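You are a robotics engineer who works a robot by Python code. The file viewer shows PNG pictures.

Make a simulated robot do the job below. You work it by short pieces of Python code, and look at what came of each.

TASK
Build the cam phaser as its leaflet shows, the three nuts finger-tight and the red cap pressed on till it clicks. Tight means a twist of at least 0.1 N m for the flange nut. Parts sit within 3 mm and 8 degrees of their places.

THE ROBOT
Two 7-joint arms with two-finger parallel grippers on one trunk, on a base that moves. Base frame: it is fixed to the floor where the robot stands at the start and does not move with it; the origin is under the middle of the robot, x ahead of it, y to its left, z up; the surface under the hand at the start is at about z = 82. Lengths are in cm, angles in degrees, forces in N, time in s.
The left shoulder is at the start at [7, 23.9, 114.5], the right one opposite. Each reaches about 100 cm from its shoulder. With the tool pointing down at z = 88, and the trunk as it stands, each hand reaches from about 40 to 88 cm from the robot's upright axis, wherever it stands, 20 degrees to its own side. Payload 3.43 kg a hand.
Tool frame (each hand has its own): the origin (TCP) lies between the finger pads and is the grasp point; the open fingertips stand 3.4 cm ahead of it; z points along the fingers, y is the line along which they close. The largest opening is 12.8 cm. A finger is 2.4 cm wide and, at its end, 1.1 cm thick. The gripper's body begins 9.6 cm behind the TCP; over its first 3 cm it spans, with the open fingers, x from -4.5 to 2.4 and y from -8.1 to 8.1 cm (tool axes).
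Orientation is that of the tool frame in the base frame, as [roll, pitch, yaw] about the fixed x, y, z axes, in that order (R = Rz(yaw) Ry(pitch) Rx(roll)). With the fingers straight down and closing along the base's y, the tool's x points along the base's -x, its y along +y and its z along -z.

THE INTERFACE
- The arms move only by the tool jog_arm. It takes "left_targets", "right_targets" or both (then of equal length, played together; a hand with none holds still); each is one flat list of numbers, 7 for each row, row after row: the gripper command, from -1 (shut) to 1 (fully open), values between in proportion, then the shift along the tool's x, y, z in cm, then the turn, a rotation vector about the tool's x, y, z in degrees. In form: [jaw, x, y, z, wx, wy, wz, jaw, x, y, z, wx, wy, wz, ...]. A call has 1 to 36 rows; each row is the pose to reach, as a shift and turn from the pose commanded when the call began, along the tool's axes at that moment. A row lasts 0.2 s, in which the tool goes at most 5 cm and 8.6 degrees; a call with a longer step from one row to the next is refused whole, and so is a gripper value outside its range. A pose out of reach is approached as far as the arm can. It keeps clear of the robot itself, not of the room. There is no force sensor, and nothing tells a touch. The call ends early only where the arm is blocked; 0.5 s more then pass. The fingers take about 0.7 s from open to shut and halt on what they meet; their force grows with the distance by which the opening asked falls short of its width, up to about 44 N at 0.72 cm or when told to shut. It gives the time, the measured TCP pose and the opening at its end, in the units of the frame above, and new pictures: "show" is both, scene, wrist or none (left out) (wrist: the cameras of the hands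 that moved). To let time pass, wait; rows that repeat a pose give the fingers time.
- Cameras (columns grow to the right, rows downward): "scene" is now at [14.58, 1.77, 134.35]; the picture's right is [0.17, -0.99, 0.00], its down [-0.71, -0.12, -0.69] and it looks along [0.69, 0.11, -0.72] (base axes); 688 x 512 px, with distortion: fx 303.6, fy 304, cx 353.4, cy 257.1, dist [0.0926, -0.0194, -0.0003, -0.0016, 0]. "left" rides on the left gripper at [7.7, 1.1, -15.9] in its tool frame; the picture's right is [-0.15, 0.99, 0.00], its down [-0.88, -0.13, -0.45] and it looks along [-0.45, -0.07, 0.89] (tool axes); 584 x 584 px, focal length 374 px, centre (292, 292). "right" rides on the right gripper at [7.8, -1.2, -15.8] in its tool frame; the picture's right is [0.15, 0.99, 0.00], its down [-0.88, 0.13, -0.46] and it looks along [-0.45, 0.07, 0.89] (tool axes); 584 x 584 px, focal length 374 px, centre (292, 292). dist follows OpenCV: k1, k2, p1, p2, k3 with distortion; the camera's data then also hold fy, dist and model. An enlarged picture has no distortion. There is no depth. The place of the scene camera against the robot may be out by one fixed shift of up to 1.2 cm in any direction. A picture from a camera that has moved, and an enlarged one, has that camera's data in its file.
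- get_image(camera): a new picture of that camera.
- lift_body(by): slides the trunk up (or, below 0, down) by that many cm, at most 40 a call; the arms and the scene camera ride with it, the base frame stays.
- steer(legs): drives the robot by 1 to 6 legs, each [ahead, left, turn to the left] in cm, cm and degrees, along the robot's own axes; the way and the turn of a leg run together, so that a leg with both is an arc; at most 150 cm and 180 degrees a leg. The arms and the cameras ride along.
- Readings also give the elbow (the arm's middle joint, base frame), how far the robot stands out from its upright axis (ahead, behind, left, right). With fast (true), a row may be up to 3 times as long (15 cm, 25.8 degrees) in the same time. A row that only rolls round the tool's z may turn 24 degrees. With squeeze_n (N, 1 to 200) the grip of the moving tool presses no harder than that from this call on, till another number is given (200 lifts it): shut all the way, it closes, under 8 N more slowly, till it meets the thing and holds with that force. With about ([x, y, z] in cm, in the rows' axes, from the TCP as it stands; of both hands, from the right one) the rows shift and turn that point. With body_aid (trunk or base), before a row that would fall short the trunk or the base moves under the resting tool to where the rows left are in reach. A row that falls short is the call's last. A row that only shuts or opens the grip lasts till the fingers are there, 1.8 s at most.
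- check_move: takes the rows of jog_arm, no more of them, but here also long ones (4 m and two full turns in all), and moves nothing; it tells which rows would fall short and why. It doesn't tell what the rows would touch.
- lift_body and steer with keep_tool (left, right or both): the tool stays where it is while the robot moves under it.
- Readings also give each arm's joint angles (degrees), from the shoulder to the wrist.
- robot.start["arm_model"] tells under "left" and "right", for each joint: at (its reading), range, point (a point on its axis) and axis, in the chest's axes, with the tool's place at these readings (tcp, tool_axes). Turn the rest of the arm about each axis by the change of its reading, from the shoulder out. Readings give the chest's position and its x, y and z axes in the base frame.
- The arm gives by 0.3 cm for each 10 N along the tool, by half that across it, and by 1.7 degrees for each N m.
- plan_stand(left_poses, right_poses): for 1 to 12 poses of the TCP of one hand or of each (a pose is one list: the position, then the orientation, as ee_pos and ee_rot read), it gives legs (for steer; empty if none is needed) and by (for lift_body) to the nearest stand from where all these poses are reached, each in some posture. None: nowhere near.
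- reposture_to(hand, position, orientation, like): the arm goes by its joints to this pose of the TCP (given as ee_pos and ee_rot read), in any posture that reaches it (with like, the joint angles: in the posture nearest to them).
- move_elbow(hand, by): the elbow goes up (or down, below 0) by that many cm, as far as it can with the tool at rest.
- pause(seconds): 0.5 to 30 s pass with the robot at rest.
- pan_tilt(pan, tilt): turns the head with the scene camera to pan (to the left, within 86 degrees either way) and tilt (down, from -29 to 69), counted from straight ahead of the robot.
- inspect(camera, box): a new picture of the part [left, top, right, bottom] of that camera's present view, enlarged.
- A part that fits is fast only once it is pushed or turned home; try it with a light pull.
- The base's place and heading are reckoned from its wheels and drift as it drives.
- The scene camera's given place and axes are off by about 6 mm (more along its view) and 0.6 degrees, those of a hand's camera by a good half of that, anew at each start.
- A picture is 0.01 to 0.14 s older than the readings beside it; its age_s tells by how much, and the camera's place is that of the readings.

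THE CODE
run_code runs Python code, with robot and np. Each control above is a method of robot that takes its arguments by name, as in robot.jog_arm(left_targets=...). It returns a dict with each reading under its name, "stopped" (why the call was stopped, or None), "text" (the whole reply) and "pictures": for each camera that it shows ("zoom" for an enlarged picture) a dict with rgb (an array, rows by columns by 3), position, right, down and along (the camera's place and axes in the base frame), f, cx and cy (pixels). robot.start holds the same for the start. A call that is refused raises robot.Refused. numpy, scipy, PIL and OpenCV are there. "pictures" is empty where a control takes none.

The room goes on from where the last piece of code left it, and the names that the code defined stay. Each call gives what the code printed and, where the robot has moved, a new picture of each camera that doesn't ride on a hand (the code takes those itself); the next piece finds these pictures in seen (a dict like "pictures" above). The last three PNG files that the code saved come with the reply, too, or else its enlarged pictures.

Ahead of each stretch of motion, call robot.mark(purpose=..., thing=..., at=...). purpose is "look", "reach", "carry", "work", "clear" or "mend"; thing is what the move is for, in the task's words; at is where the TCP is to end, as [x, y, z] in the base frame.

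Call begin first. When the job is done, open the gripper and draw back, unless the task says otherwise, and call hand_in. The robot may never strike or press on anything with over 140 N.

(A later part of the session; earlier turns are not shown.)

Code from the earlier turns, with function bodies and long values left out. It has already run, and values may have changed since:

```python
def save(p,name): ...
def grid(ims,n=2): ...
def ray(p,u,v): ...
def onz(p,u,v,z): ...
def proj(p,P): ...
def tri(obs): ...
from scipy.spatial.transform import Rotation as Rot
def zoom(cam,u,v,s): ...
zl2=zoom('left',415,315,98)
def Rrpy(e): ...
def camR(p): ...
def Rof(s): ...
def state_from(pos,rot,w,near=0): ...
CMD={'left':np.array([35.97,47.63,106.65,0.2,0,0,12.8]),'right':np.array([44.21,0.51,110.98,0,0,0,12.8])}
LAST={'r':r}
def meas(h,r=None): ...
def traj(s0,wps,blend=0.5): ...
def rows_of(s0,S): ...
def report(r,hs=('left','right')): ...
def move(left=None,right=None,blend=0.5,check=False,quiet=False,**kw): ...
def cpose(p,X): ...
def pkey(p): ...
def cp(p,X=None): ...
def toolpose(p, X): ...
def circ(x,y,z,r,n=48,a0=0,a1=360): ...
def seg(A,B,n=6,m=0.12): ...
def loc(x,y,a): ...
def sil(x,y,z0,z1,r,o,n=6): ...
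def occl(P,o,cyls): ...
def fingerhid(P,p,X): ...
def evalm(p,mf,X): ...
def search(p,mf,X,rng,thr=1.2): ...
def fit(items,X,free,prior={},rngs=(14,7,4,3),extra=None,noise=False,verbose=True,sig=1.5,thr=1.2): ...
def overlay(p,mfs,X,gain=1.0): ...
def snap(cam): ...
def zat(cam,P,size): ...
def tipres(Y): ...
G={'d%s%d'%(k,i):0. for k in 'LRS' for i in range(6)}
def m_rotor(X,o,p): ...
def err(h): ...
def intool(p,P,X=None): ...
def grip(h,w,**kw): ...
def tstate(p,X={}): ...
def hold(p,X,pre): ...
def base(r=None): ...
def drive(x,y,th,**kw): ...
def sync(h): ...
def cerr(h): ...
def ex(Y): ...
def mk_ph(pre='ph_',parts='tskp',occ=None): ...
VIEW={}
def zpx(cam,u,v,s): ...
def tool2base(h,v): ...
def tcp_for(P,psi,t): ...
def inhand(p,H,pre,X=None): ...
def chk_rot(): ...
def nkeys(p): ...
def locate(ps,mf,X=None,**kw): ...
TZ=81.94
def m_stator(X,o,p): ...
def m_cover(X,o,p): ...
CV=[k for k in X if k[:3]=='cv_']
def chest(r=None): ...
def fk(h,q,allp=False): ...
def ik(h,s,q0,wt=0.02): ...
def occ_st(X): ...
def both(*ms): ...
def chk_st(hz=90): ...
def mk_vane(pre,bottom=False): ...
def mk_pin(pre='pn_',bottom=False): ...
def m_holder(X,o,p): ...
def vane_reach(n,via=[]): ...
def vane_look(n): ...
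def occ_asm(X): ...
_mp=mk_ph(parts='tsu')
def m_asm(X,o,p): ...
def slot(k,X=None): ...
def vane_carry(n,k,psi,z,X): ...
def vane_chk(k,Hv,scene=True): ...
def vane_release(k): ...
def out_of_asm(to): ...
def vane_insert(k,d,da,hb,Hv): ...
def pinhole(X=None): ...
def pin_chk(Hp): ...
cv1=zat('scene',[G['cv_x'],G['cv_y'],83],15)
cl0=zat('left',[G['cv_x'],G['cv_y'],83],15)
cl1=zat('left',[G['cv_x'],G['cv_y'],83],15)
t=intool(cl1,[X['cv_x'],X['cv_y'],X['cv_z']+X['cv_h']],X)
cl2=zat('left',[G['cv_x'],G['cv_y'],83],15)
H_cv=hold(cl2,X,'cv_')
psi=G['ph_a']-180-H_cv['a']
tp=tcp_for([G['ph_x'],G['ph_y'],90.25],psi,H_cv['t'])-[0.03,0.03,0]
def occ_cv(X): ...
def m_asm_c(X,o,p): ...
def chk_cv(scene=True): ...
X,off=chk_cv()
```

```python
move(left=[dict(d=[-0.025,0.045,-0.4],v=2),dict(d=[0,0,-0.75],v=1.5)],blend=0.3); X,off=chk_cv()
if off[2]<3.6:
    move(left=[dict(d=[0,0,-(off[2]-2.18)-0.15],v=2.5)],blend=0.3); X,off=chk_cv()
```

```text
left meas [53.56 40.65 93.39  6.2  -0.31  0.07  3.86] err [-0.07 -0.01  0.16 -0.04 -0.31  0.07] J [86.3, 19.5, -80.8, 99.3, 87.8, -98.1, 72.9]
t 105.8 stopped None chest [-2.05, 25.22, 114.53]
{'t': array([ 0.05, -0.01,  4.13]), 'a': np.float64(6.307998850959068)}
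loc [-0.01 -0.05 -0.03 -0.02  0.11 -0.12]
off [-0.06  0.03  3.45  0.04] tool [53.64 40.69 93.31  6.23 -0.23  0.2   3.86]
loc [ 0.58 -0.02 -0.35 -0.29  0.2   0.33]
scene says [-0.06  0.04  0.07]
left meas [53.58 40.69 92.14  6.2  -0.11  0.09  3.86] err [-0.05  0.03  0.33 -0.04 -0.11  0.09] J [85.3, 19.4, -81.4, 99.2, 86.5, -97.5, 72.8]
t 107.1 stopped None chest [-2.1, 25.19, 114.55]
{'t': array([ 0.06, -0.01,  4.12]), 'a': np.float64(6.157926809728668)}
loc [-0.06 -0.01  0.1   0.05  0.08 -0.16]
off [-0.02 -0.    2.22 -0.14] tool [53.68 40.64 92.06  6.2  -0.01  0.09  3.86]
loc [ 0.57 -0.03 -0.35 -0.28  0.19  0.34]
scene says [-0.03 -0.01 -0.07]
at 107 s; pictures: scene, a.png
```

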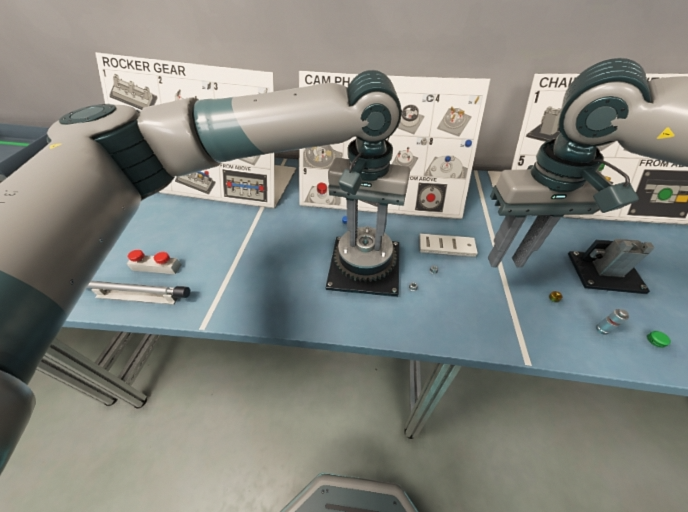

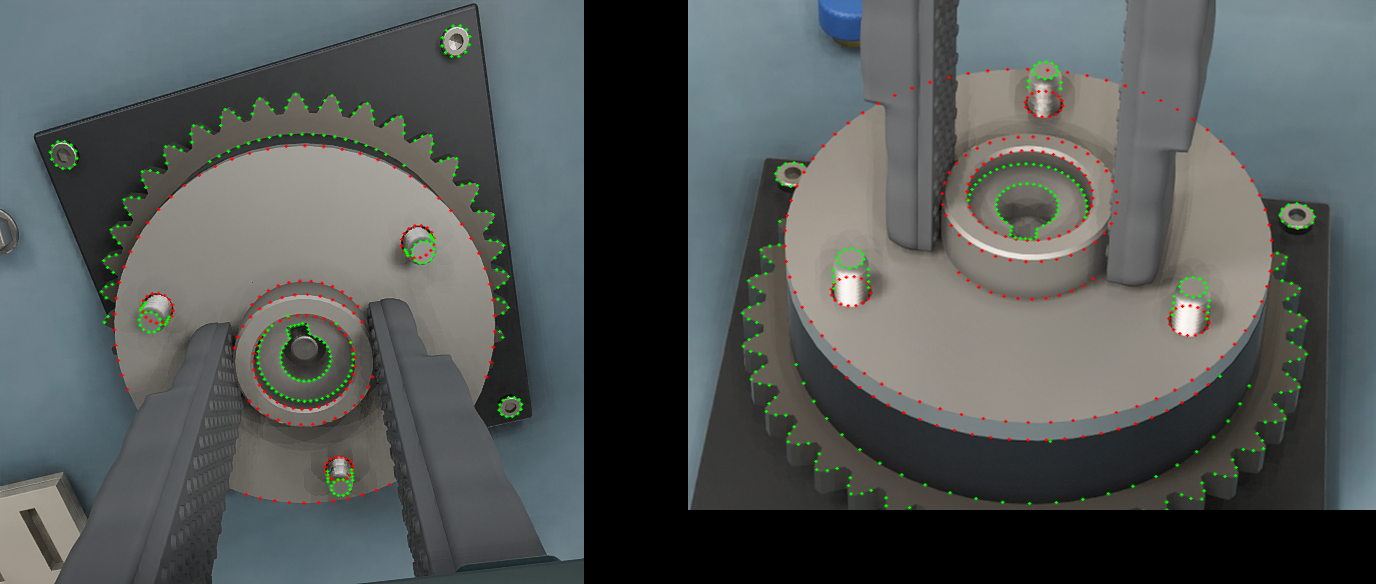

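```python
G.update({k:X[k] for k in('cv_x','cv_y','cv_a')}); G['cv_z']=G['ph_z']+2.2
robot.mark(purpose='clear',thing='cover',at=[52,70,97])
grip('left',5.2)
move(left=[dict(z=97,v=14),dict(p=[52,70,97],psi=12.5,w=3.2)])
def mk_nut(pre,flange=True):
    def m(X,o,p):
        x,y,z,a=[X[pre+k] for k in 'xyza']; zt=z+X['U_h']; R=X['U_af']/np.sqrt(3); C=[]
        V=[loc(x,y,a+60*k)(R,0,zt) for k in range(7)]   # a: heading of a corner
        b=np.degrees(np.arctan2(o[1]-y,o[0]-x))
        for k in range(6):
            if np.cos(np.radians(a+60*k+30-b))<0.2: C.append(seg(V[k],V[k+1],6))
            else:
                dz=np.array([0,0,X['U_h']-X['U_f']]); C.append(seg(V[k]-dz,V[k+1]-dz,6))
        C.append(circ(x,y,zt,X['U_rb'],18))
        if flange: C.append(circ(x,y,z,X['U_R'],16,b-85,b+85))
        return C,[]
    return m
ns=zat('scene',[54,28,82.3],11); X=locate([zat('scene',[G['ph_x'],G['ph_y'],88],16)],m_asm_c,rngs=(20,12,6,4,3)); G.update({k:X[k] for k in nkeys(ns)})
a=cp(VIEW['nut1a']); b=cp(VIEW['nut2a'])
h=1.05
for nm,q,pts in[('n1_',a,[(378,186),(458,244),(425,361),(315,421),(237,365),(267,249)]),('n2_',b,[(957-584,224),(1011-584,293),(965-584,380),(866-584,403),(813-584,338),(858-584,248)])]:
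    P=np.array([onz(q,u,v,TZ+h) for u,v in pts]); c=P.mean(0); an=np.degrees(np.arctan2((P-c)[:,1],(P-c)[:,0])); print(c,np.linalg.norm(P-c,axis=1),an%60)
    G.update({nm+'x':c[0],nm+'y':c[1],nm+'z':TZ,nm+'a':an[0]%60})
G.update(U_h=h,U_af=1.29,U_f=0.2,U_rb=0.42,U_R=0.92)
mn1=mk_nut('n1_'); mn2=mk_nut('n2_'); m12=both(mn1,mn2)
save(grid([overlay(p,m12,G) for p in[VIEW['nut1a'],VIEW['nut2a'],ns,VIEW['nut1b'],VIEW['nut2b'],VIEW['nuts_r1']]],3),'a.png')
```

```text
left meas [53.62 40.69 92.    6.2  -0.1  -0.01  5.17] err [-0.01  0.03  0.19 -0.04 -0.1  -0.01] J [85.2, 19.5, -81.5, 99.3, 86.5, -97.5, 72.8]
t 107.7 stopped None chest [-2.1, 25.21, 114.53]
left meas [52.12 70.05 97.1  12.3   0.1   0.02  3.29] err [ 0.12  0.05  0.1  -0.2   0.1   0.02] J [88.2, 48.2, -77.1, 95.6, 89.7, -101.5, 46.9]
t 110.7 stopped None chest [-2.23, 25.34, 114.54]
loc [ 0.49 -0.01 -0.37 -0.3   0.13  0.31]
[51.32 29.28 82.99] [0.73 0.73 0.73 0.74 0.73 0.73] [4.2  3.62 3.62 3.81 3.46 3.63]
[57.28 25.99 82.99] [0.74 0.73 0.74 0.73 0.73 0.74] [47.58 45.96 47.25 46.69 46.74 46.59]
at 111 s; pictures: scene
```

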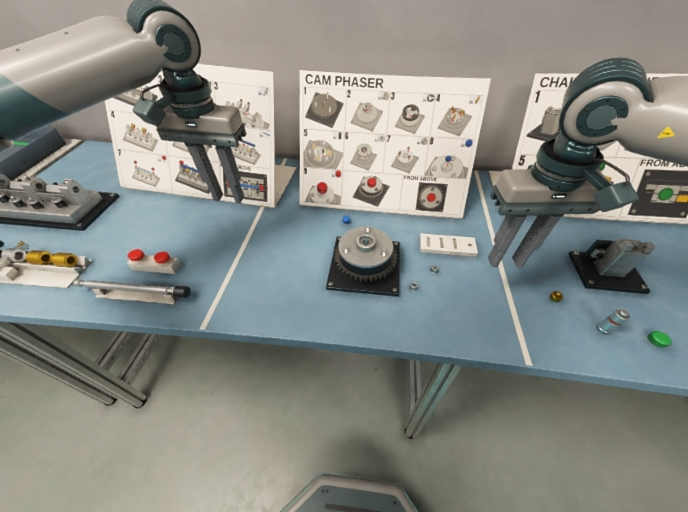

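```python
NV=[VIEW['nut1a'],VIEW['nut2a'],ns,VIEW['nut1b'],VIEW['nut2b'],VIEW['nuts_r1']]
X=dict(G)
X=locate([VIEW['nut1b'],VIEW['nut2b']],m12,X,rngs=(25,12,6))
pr={k:(G[k],0.03) for k in nkeys(ns)}
X=fit([(p,m12) for p in NV],X,['n1_x','n1_y','n1_a','n2_x','n2_y','n2_a','U_h','U_af','U_f','U_rb','U_R'],rngs=(14,8,5,3),noise=True,extra=lambda Y:[(Y[k]-m)/s for k,(m,s) in pr.items()])
save(grid([overlay(p,m12,X) for p in NV[:4]],2),'a.png')
```

```text
loc [-0.06 -0.07 -0.01 -0.11  0.1   0.07]
U_h=1.076(0.011) U_af=1.214(0.004) U_f=0.191(0.012) U_rb=0.433(0.002) U_R=0.841(0.005)
  pts/med px [(64, 0.53), (59, 0.68), (133, 1.05), (67, 0.59), (57, 0.51), (137, 0.6)]
at 111 s; pictures: a.png
```

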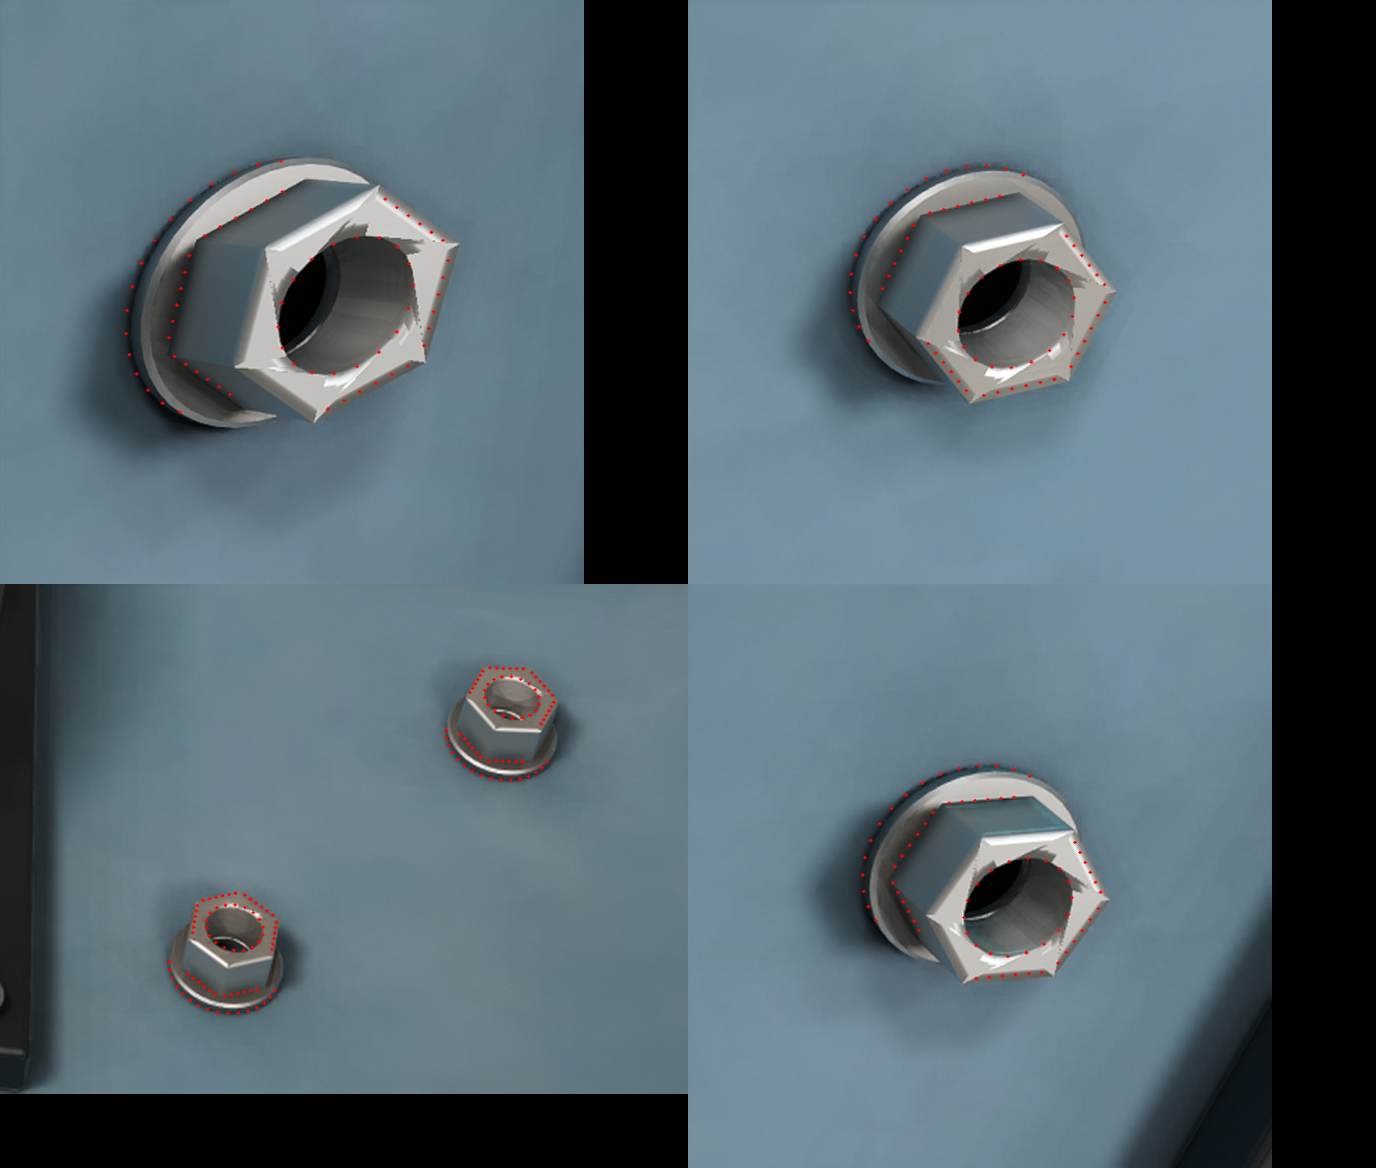

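```python
X.update(U_af=1.29,U_R=0.84)
X=fit([(p,m12) for p in NV],X,['n1_x','n1_y','n1_a','n2_x','n2_y','n2_a','U_h','U_f','U_rb'],rngs=(4,3),noise=True,extra=lambda Y:[(Y[k]-m)/s for k,(m,s) in pr.items()])
G.update(X); print([round(G[k],2) for k in['n1_x','n1_y','n1_a','n2_x','n2_y','n2_a']])
def stud(k): return loc(G['ph_x'],G['ph_y'],G['ph_a']+60+120*k)(G['P_ds'],0,G['ph_z']+G['P_hs'])   # 0 right front, 1 rear, 2 left front
def nut_look(h,pre):
    m=mk_nut(pre); z=zat(h,[G[pre+'x'],G[pre+'y'],TZ+.6],4.5)
    X=fit([(z,m)],G,[pre+'x',pre+'y',pre+'a'],rngs=(30,15,6,3),verbose=False)
    t=intool(z,[X[pre+'x'],X[pre+'y'],X[pre+'z']],X); da=(X[pre+'a']-tstate(z,X)[3]+30)%60-30; print('in tool',t,'da',round(da,1))
    save(overlay(z,m,X),'a.png'); return z,X,t,da
psi=G['n1_a']%60+60; tp=np.array([G['n1_x'],G['n1_y'],TZ+0.35+3.4])
robot.mark(purpose='reach',thing='flange nut',at=tp.tolist())
tp=tp-[0.07,0.07,-0.05]
wp=[dict(p=tp+[0.5,-1.0,5],psi=psi,w=2.6,v=18),dict(p=tp+[0,0,2.5],v=10),dict(p=tp,v=6)]
s=stud(0); c=move(right=wp+[dict(z=95),dict(p=[s[0],s[1],95],psi=78),dict(z=92.3)],check=True)
if 'every' in c['text']:
    move(right=wp); z,X,t,da=nut_look('right','n1_')
```

```text
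U_h=1.079(0.006) U_f=0.224(0.008) U_rb=0.433(0.001)
  pts/med px [(62, 0.3), (62, 0.37), (138, 0.51), (54, 0.34), (52, 0.38), (131, 0.69)]
[np.float64(51.3), np.float64(29.35), np.float64(3.73), np.float64(57.27), np.float64(26.05), np.float64(46.37)]
17 rows: every row is in reach
right meas [51.25 29.29 85.62 63.7  -0.13 -0.05  2.6 ] err [ 0.02  0.01 -0.12 -0.03 -0.13 -0.05] J [82.8, 27.5, -89.2, 111.5, -97.1, 90.0, -147.2]
t 113.7 stopped None chest [-2.14, 25.41, 114.66]
in tool [ 0.09 -0.06  3.73] da -0.0
at 114 s; pictures: scene, a.png
```

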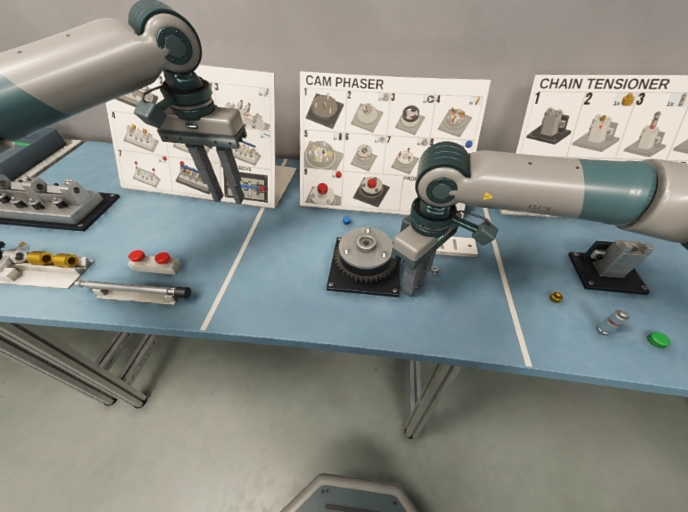

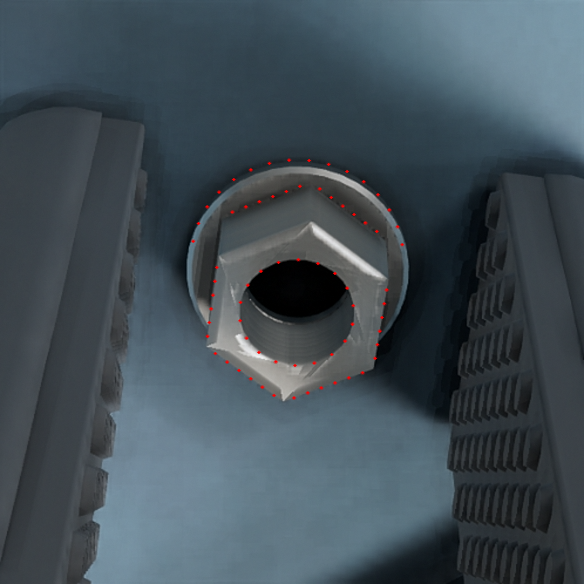

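```python
def m_asm2(X,o,p):
    Y=dict(X); Y['zlo']=2.85
    C1,c1=_mp(Y,o,p) if not X.get('nostud') else _mp2(Y,o,p); C2,c2=m_cover(Y,o,p); C2=[c for c in C2 if len(c[0])!=16]
    b=np.degrees(np.arctan2(o[1]-X['st_y'],o[0]-X['st_x'])); D=np.hypot(o[1]-X['st_y'],o[0]-X['st_x'])
    C3=[circ(X['st_x'],X['st_y'],X['st_z'],X['st_R'],24,b-40,b+40)] if D>9 else []
    cy=c1+c2+[(X['st_x'],X['st_y'],5.53,X['st_z'],X['cv_z']+.55)]
    for k in ONSTUD:
        s=stud(k); cy.append((s[0],s[1],.95,X['cv_z']+.6,X['cv_z']+2.4))
    if X.get('hn_on'): cy.append((X['hn_x'],X['hn_y'],.92,X['hn_z'],X['hn_z']+1.1))
    return C1+C2+C3,cy
_mp2=mk_ph(parts='ts'); ONSTUD=[]
m_hn=mk_nut('hn_')
def nut_inhand(h,Hn,free=('hn_x','hn_y')):
    s=tstate(snap(h)); zv=zat(h,s[:3]-[0,0,3.2],4.2); X=inhand(zv,Hn,'hn_')
    X=fit([(zv,m_hn)],X,list(free),rngs=(14,8,4,3),verbose=False); return zv,hold(zv,X,'hn_')
def nut_chk(h,k,Hn,free=('hn_x','hn_y'),scene=True):
    zv,Hn=nut_inhand(h,Hn,free); za=zat(h,[G['ph_x'],G['ph_y'],87.5],17); X=inhand(zv,Hn,'hn_'); X['hn_on']=1
    X=locate([za],m_asm2,X,rngs=(12,6,4,3)); X=inhand(zv,Hn,'hn_',X); s=stud(k)
    d=np.array([s[0]-X['hn_x'],s[1]-X['hn_y'],0]); gap=X['hn_z']-G['cv_z']-G['cv_h']; ts=tstate(zv,X)
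    print('held',Hn['t'],round(Hn['a'],1),'need',d,'gap over cover %.3f'%gap,'tool',ts,'dz cmd %.2f'%(ts[2]-CMD[h][2]))
    ims=[overlay(zv,[m_hn,m_asm2],X,1.2),overlay(za,[m_hn,m_asm2],X,1.2)]
    if scene:
        zs=zat('scene',[G['ph_x'],G['ph_y'],88],16); zs2=zat('scene',s,5.5); X=locate([zs],m_asm2,X,rngs=(20,12,6,4,3)); ims+=[overlay(zs2,[m_hn,m_asm2],X,1.2),zs['rgb']]
    save(grid(ims),'a.png'); return X,d,gap,Hn
def nut_take(h,t,da,k,psi,e):
    move(**{h:[dict(d=tool2base(h,[t[0],t[1],0]),psi=CMD[h][3]+da,w=2.0,t=0.3)]},blend=0.1,quiet=True); grip(h,0,squeeze_n=25)
    zv,Hn=nut_inhand(h,dict(t=np.array([0,0,t[2]]),a=0.)); print(Hn)
    tp=tcp_for(stud(k)+[0,0,0.5],psi,Hn['t']); robot.mark(purpose='carry',thing='flange nut',at=(tp-[0,0,1]).tolist()); tp=tp-e
    p0=CMD[h][:3].copy()
    move(**{h:[dict(z=92.5,v=15),dict(p=[*(p0[:2]*.7+tp[:2]*.3),95.6],v=15),dict(p=[tp[0],tp[1],95.6],psi=psi,v=15),dict(p=tp,v=6)]})
    return Hn
Hn=nut_take('right',t,da,0,78,np.array([0.12,0.06,-0.03]))
X,d,gap,Hn=nut_chk('right',0,Hn)
```

```text
right meas [51.27 29.23 85.59 63.7   0.04  0.31  1.24] err [ 0.03  0.06 -0.15 -0.    0.04  0.31] J [82.8, 27.8, -89.0, 111.4, -96.8, 89.9, -147.5]
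t 115.5 stopped None chest [-2.13, 25.42, 114.66]
{'t': array([-0.01, -0.01,  3.73]), 'a': np.float64(0.0)}
right meas [52.28 36.41 93.92 77.9   0.24  0.15  1.24] err [ 0.1   0.04  0.04 -0.1   0.24  0.15] J [89.4, 18.2, -84.5, 102.1, -89.5, 95.0, -161.4]
t 118.1 stopped None chest [-2.13, 25.45, 114.66]
loc [ 0.05 -0.06 -0.08  0.19 -0.1  -0.05]
held [-0.01 -0.01  3.73] 0.0 need [0.04 0.05 0.  ] gap over cover 1.656 tool [52.27 36.34 93.92 77.94  0.66  0.16  1.24] dz cmd 0.04
loc [ 0.58 -0.29 -0.58 -0.06  0.07  0.45]
at 118 s; pictures: scene, a.png
```

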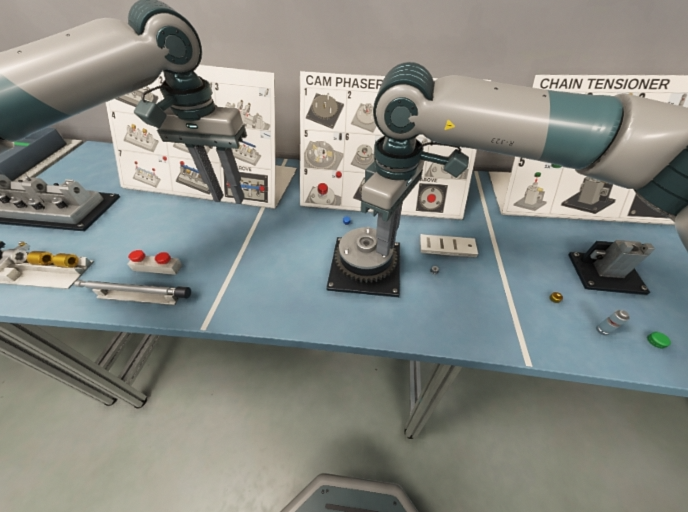

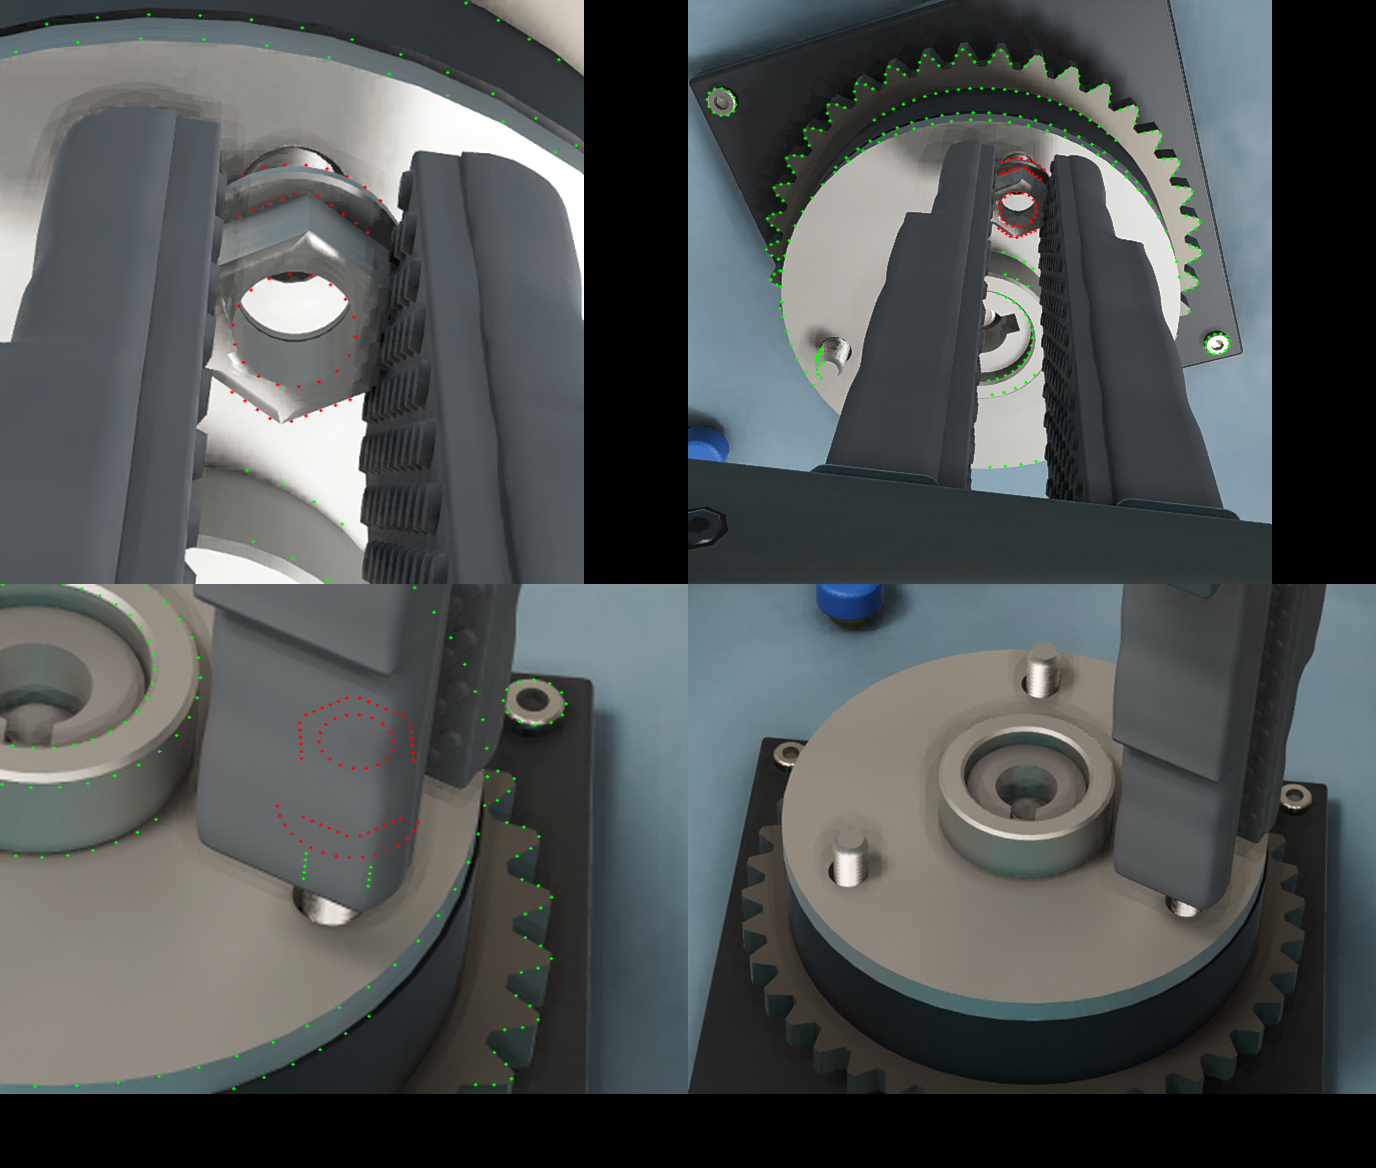

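```python
za=zat('right',[G['ph_x'],G['ph_y'],87.5],17); zs=zat('scene',[G['ph_x'],G['ph_y'],88],16)
X=dict(X); X=fit([(za,m_asm2),(zs,m_asm2)],X,['cv_x','cv_y','cv_z','st_x','st_y'],rngs=(8,5,3),noise=True)
print([round(G[k],3) for k in['cv_x','cv_y','cv_z','st_x','st_y']],np.array([X[k] for k in nkeys(za)]),np.array([X[k] for k in nkeys(zs)]))
save(grid([overlay(za,m_asm2,X,1.2),overlay(zs,m_asm2,X,1.2),zat('scene',stud(2),4)['rgb'],zat('scene',[G['ph_x']-3,G['ph_y']-4,88],7)['rgb']]),'a.png')
```

```text
cv_x=53.619(0.011) cv_y=40.693(0.008) cv_z=87.923(0.016) st_x=53.584(0.011) st_y=40.612(0.011)
  pts/med px [(244, 0.25), (351, 0.23)]
[np.float64(53.612), np.float64(40.627), 87.93, np.float64(53.601), np.float64(40.608)] [ 0.05 -0.01 -0.05 -0.1  -0.05 -0.06] [ 0.5   0.02 -0.37 -0.34  0.13  0.32]
at 118 s; pictures: a.png
```

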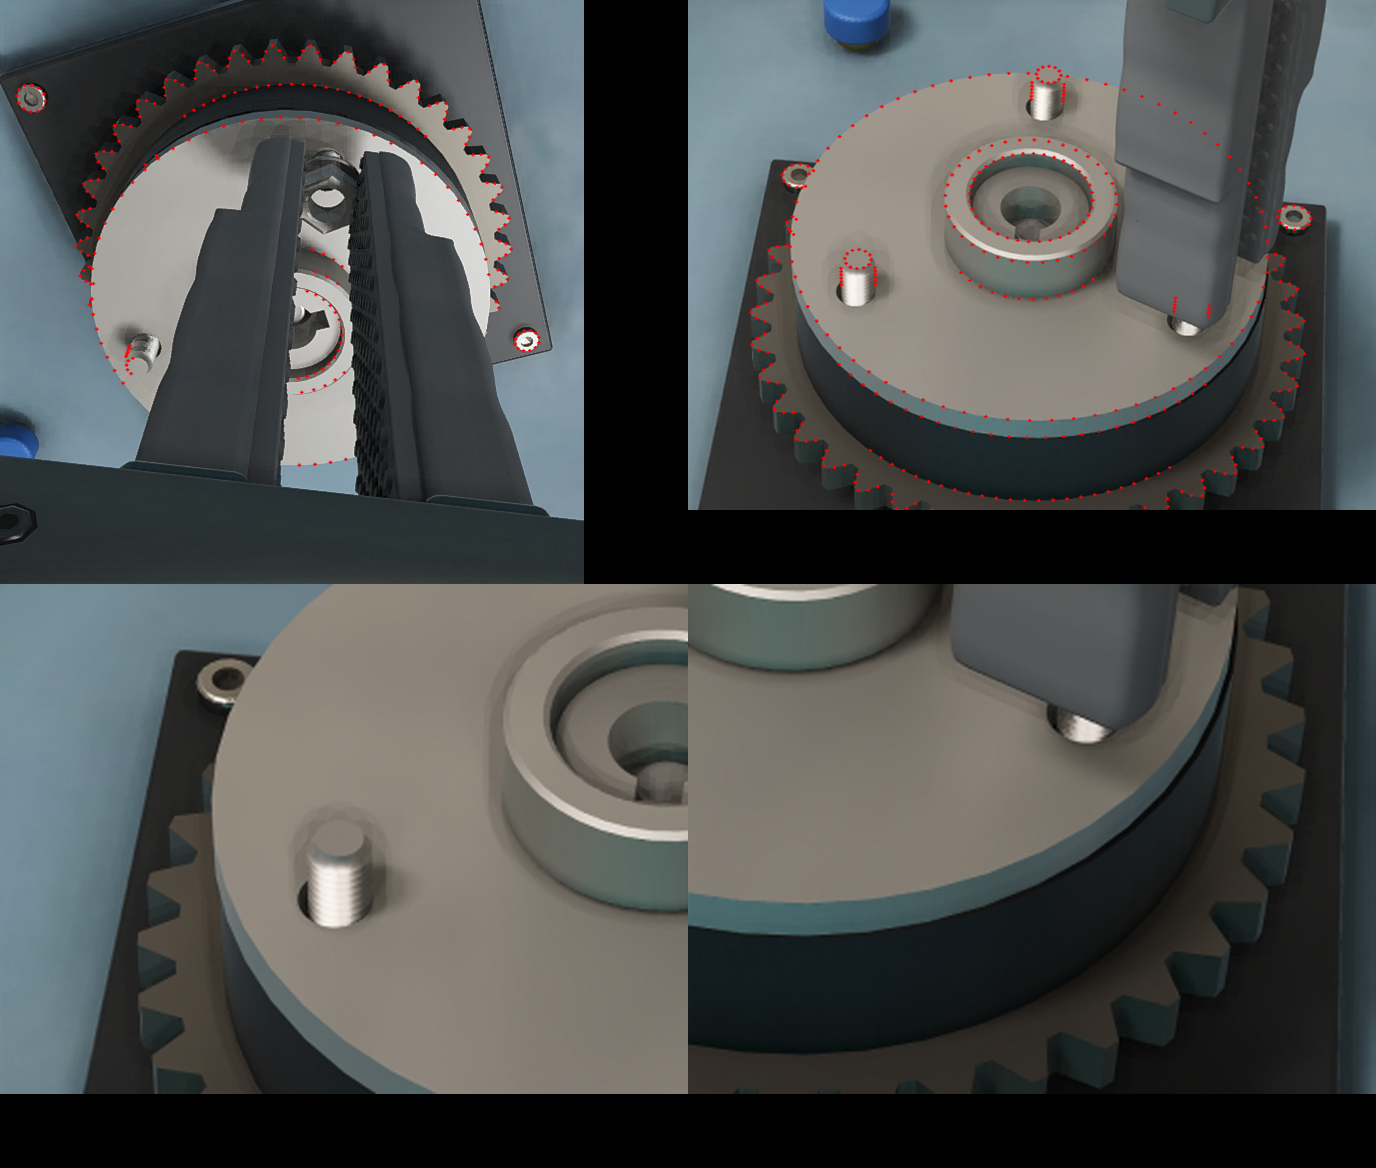

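```python
G.update({k:X[k] for k in['cv_x','cv_y','cv_z','st_x','st_y']+nkeys(za)+nkeys(zs)})
X,d,gap,Hn=nut_chk('right',0,Hn,scene=False)
move(right=[dict(d=d+[0,0,-0.35],v=2),dict(d=[0,0,-(gap-0.7)+0.35],v=1.5)],blend=0.3)
X,d,gap,Hn=nut_chk('right',0,Hn)
```

```text
loc [ 0.06 -0.01 -0.05 -0.09 -0.05 -0.06]
held [-0.01 -0.01  3.73] 0.0 need [0.04 0.03 0.  ] gap over cover 1.688 tool [52.28 36.39 93.94 77.93  0.37  0.21  1.24] dz cmd 0.06
right meas [52.33 36.44 92.77 77.9   0.24  0.15  1.24] err [ 0.12  0.04 -0.12 -0.1   0.24  0.15] J [88.6, 18.1, -85.0, 102.1, -90.4, 94.5, -161.5]
t 119.3 stopped None chest [-2.13, 25.45, 114.66]
loc [ 0.09 -0.01 -0.02 -0.01 -0.11 -0.  ]
held [-0.01 -0.01  3.73] 0.0 need [-0.02  0.01  0.  ] gap over cover 0.680 tool [52.33 36.41 92.93 77.9   0.31  0.2   1.24] dz cmd 0.04
loc [ 0.55 -0.01 -0.38 -0.31  0.15  0.35]
at 119 s; pictures: scene, a.png
```

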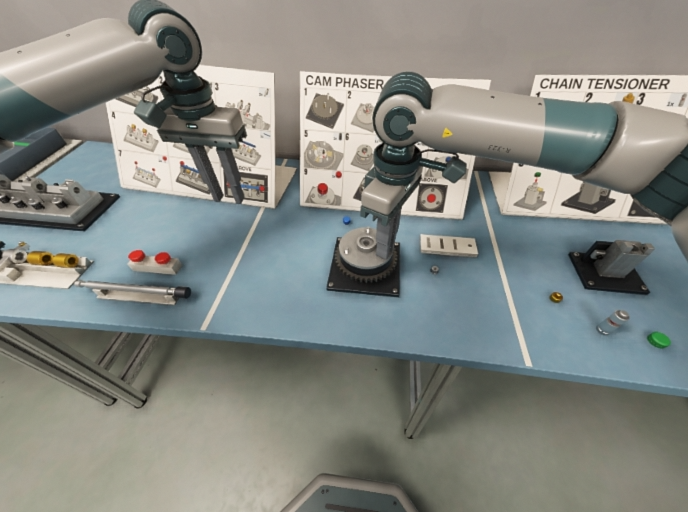

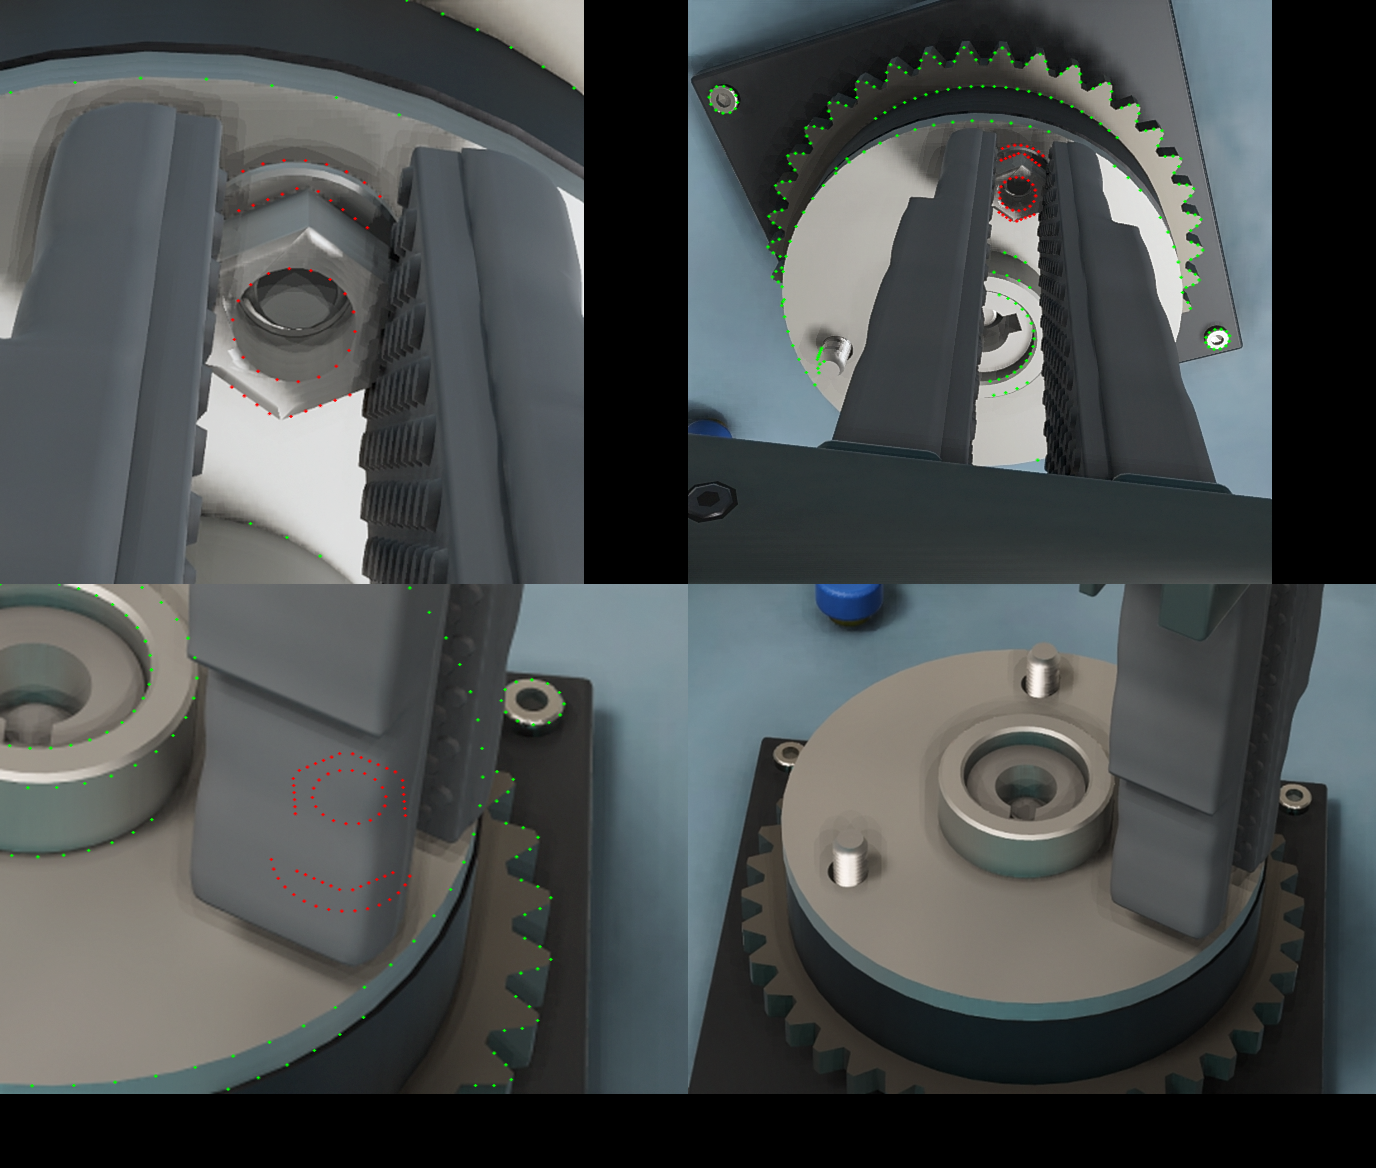

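```python
move(right=[dict(d=[0,0,-0.5],v=1.2)],blend=0.3)
X,d,gap,Hn=nut_chk('right',0,Hn)
```

```text
right meas [52.22 36.43 92.69 77.9   0.24  0.15  1.24] err [ 0.01  0.03  0.3  -0.1   0.24  0.15] J [88.4, 18.1, -85.1, 102.0, -90.6, 94.4, -161.5]
t 120.1 stopped None chest [-2.18, 25.4, 114.79]
loc [ 0.1  -0.01 -0.02 -0.02 -0.08 -0.05]
held [ 0.   -0.01  3.73] 0.0 need [0.01 0.05 0.  ] gap over cover 0.536 tool [52.3  36.38 92.79 77.88  0.27  0.14  1.24] dz cmd 0.40
loc [ 0.51 -0.   -0.38 -0.32  0.13  0.33]
at 120 s; pictures: scene, a.png
```

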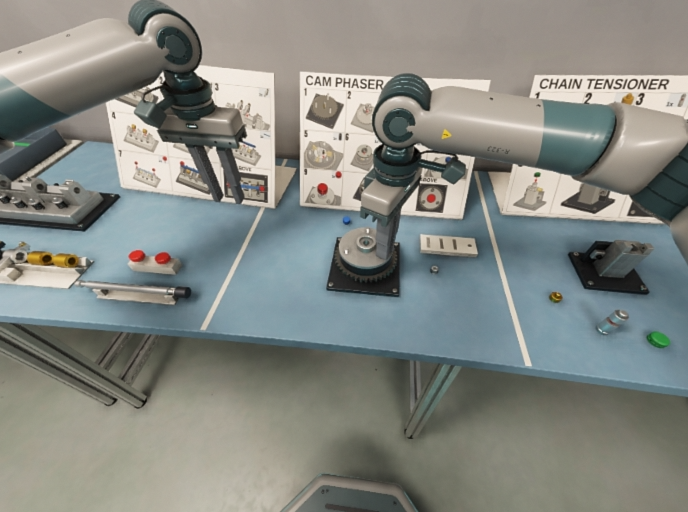

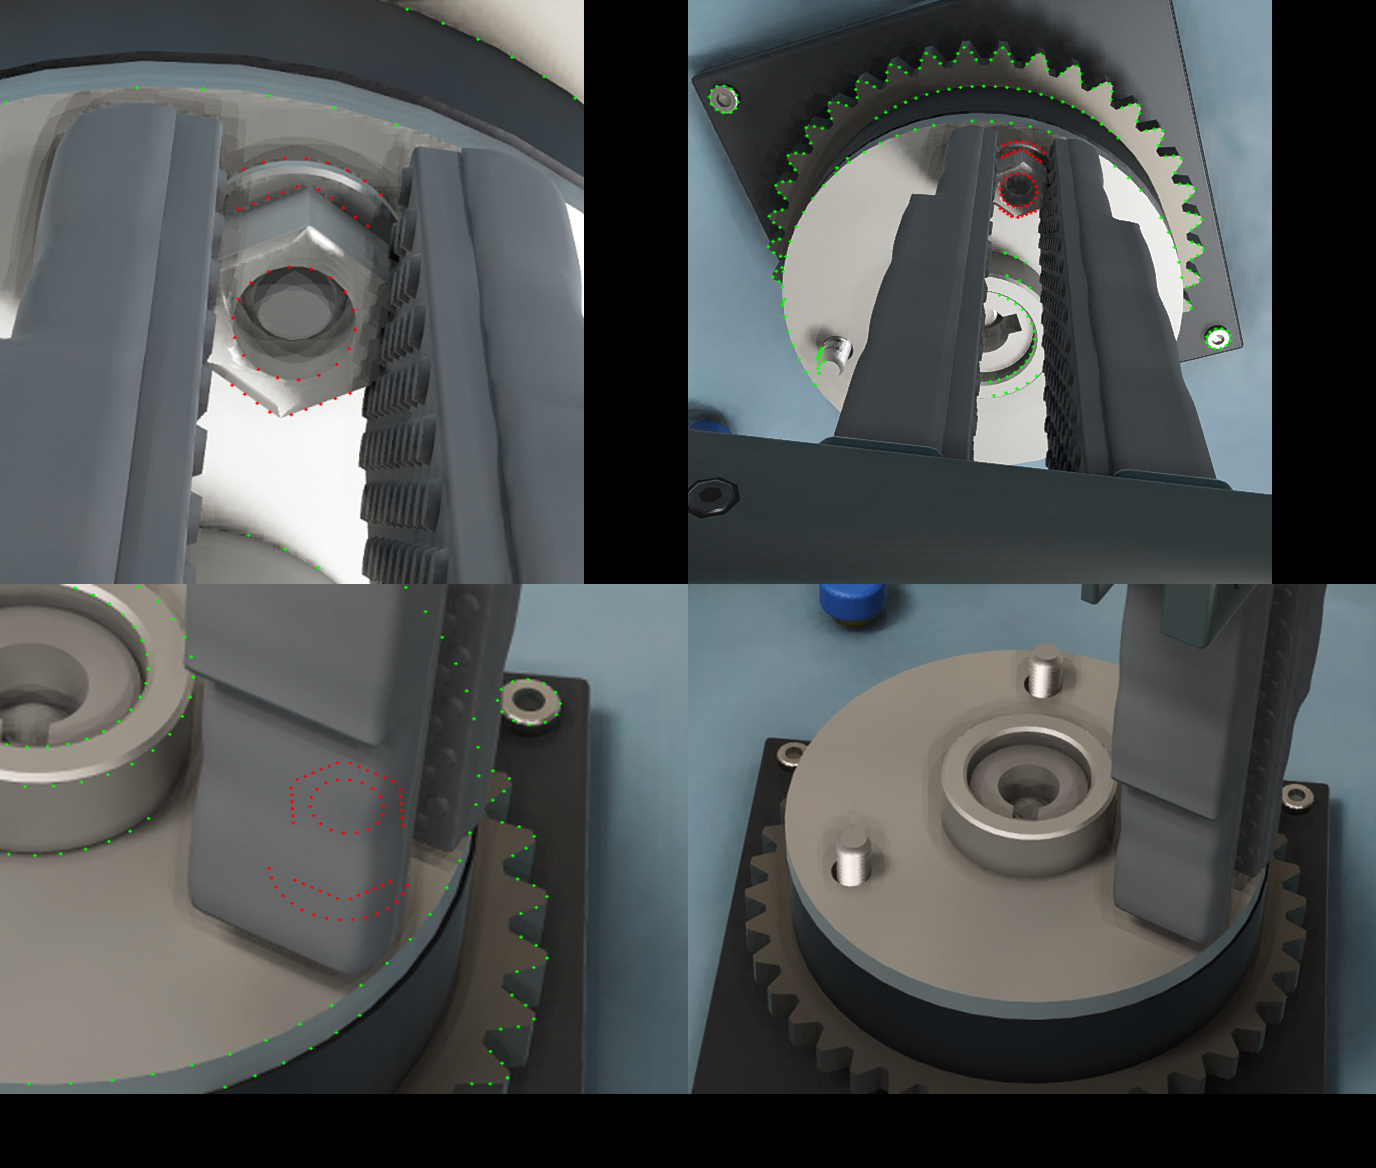

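```python
robot.mark(purpose='work',thing='flange nut',at=[*stud(0)[:2],92.25])
print(CMD['right'])
c=move(right=[dict(psi=CMD['right'][3]-330,om=90)],check=True)
r=move(right=[dict(psi=CMD['right'][3]-120,om=80)],blend=0.3)
X,d,gap,Hn=nut_chk('right',0,Hn,free=('hn_x','hn_y','hn_a'))
```

```text
[52.21 36.4  92.39 78.    0.    0.    0.  ]
21 rows: right hand would fall short: row 12, 13, 14, 15, 16, 17, 18, 19, 20, 21 (row 12: joint 7 at its end (1 is at the shoulder); short by 0.1 cm and 158.0 degrees; another posture of the arm reaches the last pose; with body_aid the robot looks for a place from which the rows are in reach)
right meas [ 52.2   36.47  92.64 -41.8   -0.14  -0.01   1.24] err [-0.01  0.07  0.25  0.2  -0.14 -0.01] J [88.0, 18.0, -84.8, 101.9, -91.0, 94.9, -41.7]
t 122.4 stopped None chest [-2.21, 25.38, 114.77]
loc [-0.03  0.03 -0.05 -0.01  0.13  0.2 ]
held [ 0.   -0.01  3.73] -0.1 need [ 0.04 -0.04  0.  ] gap over cover 0.495 tool [ 52.27  36.5   92.75 -41.58  -0.16  -0.02   1.24] dz cmd 0.36
loc [ 0.52  0.02 -0.38 -0.33  0.13  0.33]
at 122 s; pictures: scene, a.png
```

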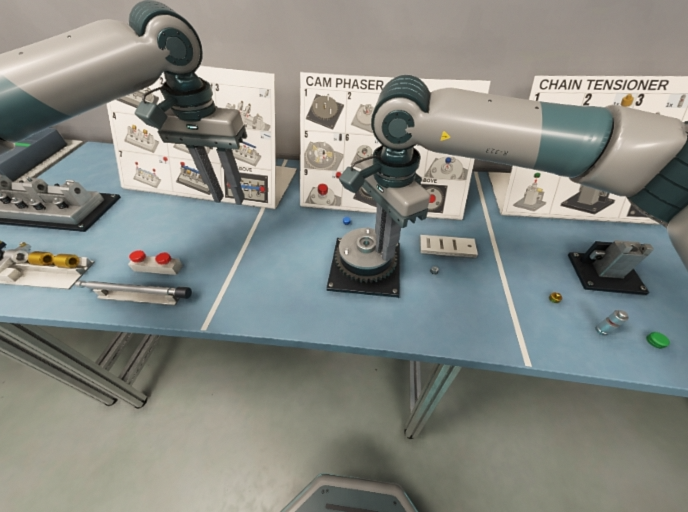

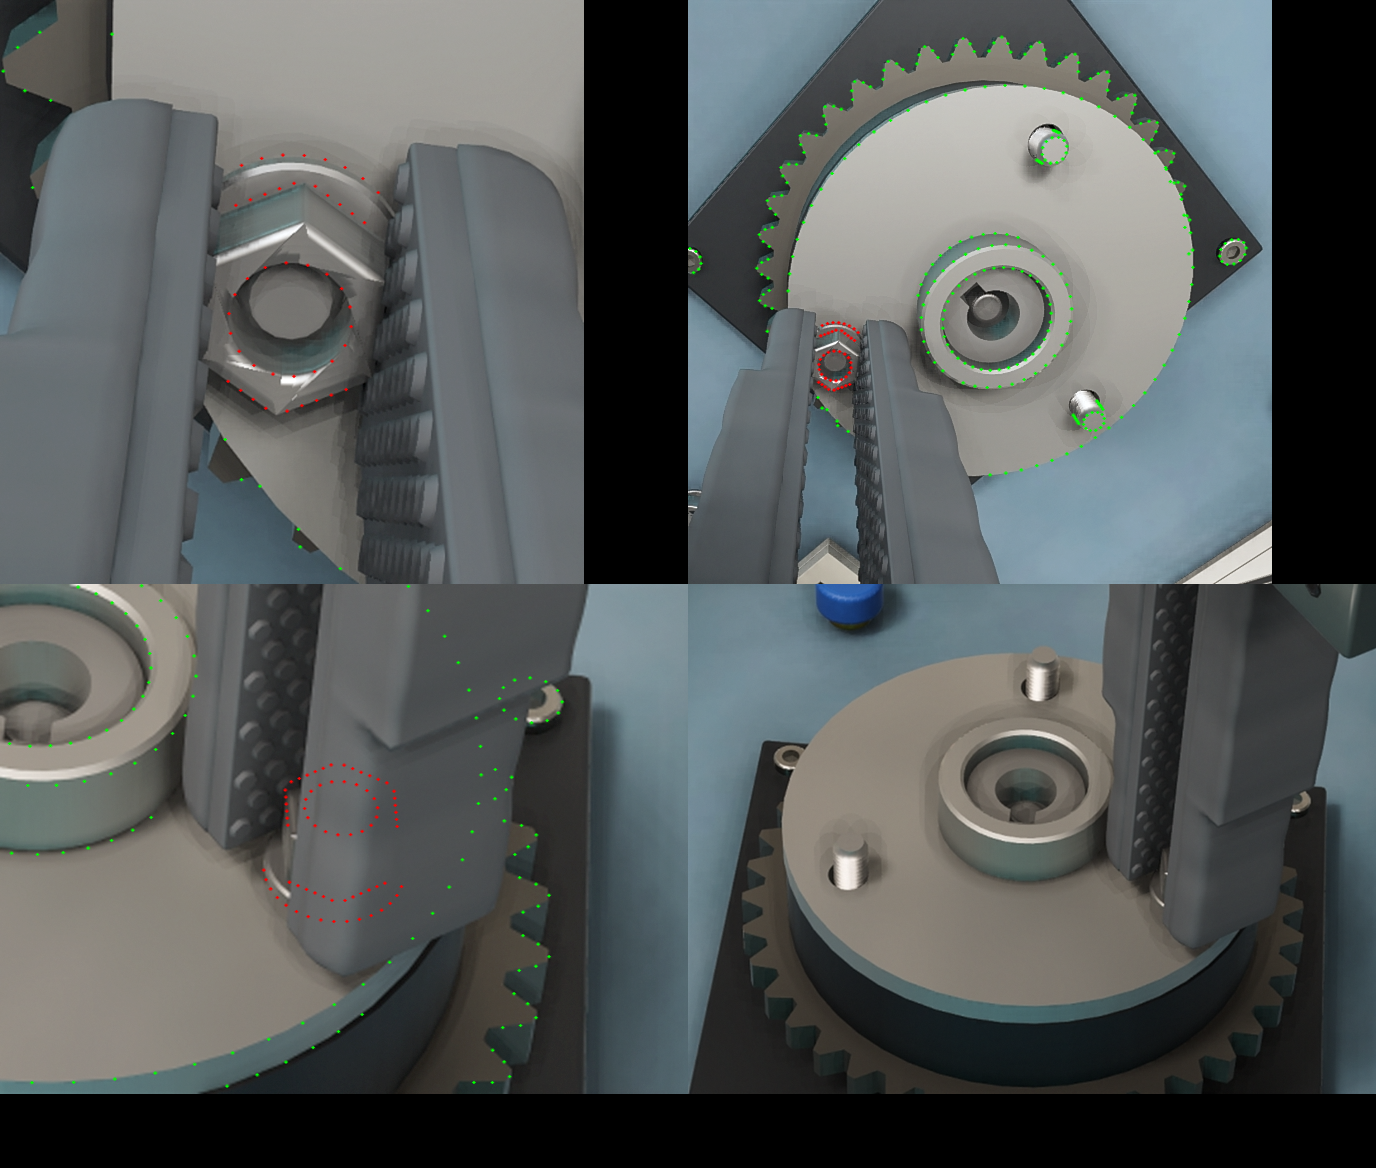

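```python
def rows_of(s0,S):
    R0=Rof(s0); out=[]; prev=np.zeros(3)
    for s in S:
        d=R0.T@(s[:3]-s0[:3]); rv=Rot.from_matrix(R0.T@Rof(s)).as_rotvec(degrees=True); n=np.linalg.norm(rv)
        if n>1e-6:
            alt=rv*(1-360/n)
            if np.linalg.norm(alt-prev)<np.linalg.norm(rv-prev): rv=alt
        prev=rv
        out+=[float(np.clip(s[6]/6.4-1,-1,1)),*[round(float(x),4) for x in d],*[round(float(x),4) for x in rv]]
    return out
c=move(right=[dict(psi=CMD['right'][3]-205,om=100)],check=True)
if 'every' in c['text']:
    r=move(right=[dict(psi=CMD['right'][3]-205,om=100)],blend=0.3)
    X,d,gap,Hn=nut_chk('right',0,Hn,free=('hn_x','hn_y','hn_a')); print(r['text'])
```

```text
13 rows: every row is in reach
right meas [  52.27   36.4    92.5  -246.9    -0.17    0.14    1.24] err [ 0.06  0.    0.11  0.1  -0.17  0.14] J [87.3, 17.9, -83.7, 101.8, -91.4, 95.9, 163.2]
t 125.4 stopped None chest [-2.09, 25.36, 114.61]
loc [ 0.04 -0.02  0.01 -0.02 -0.06  0.07]
held [-0.01 -0.02  3.73] 2.7 need [-0.03  0.02  0.  ] gap over cover 0.411 tool [  52.35   36.4    92.66 -246.79   -0.      0.33    1.24] dz cmd 0.27
loc [ 0.49  0.03 -0.37 -0.35  0.12  0.31]
clock: 125.4
left_ee_pos: [52.08, 69.92, 97.13]
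left_ee_rot: [179.9, 0.0, -167.7]
left_gripper_width: 3.29
left_joint angles: [88.0, 48.2, -77.2, 95.7, 89.5, -101.3, 47.0]
left_elbow: [22.81, 85.87, 114.22]
right_ee_pos: [52.27, 36.4, 92.5]
right_ee_rot: [179.8, -0.1, -66.9]
right_gripper_width: 1.24
right_joint angles: [87.3, 17.9, -83.7, 101.8, -91.4, 95.9, 163.2]
right_elbow: [52.48, 2.68, 113.03]
right joints allow a turn about the tool's z of: [10.0, -330.0]
trunk travel left (down, up): [-62.6, 31.4]
robot x, y, heading: [-2.86, 25.12, 12.6]
stands out: [68.7, 29.9, 61.9, 40.2]
chest position: [-2.09, 25.36, 114.61]
chest axes: [[0.976, 0.2179, -0.0037], [-0.218, 0.976, -0.0008], [0.0034, 0.0016, 1.0]]
head pan, tilt: [6.0, 48.1]
at 125 s; pictures: scene, a.png
```

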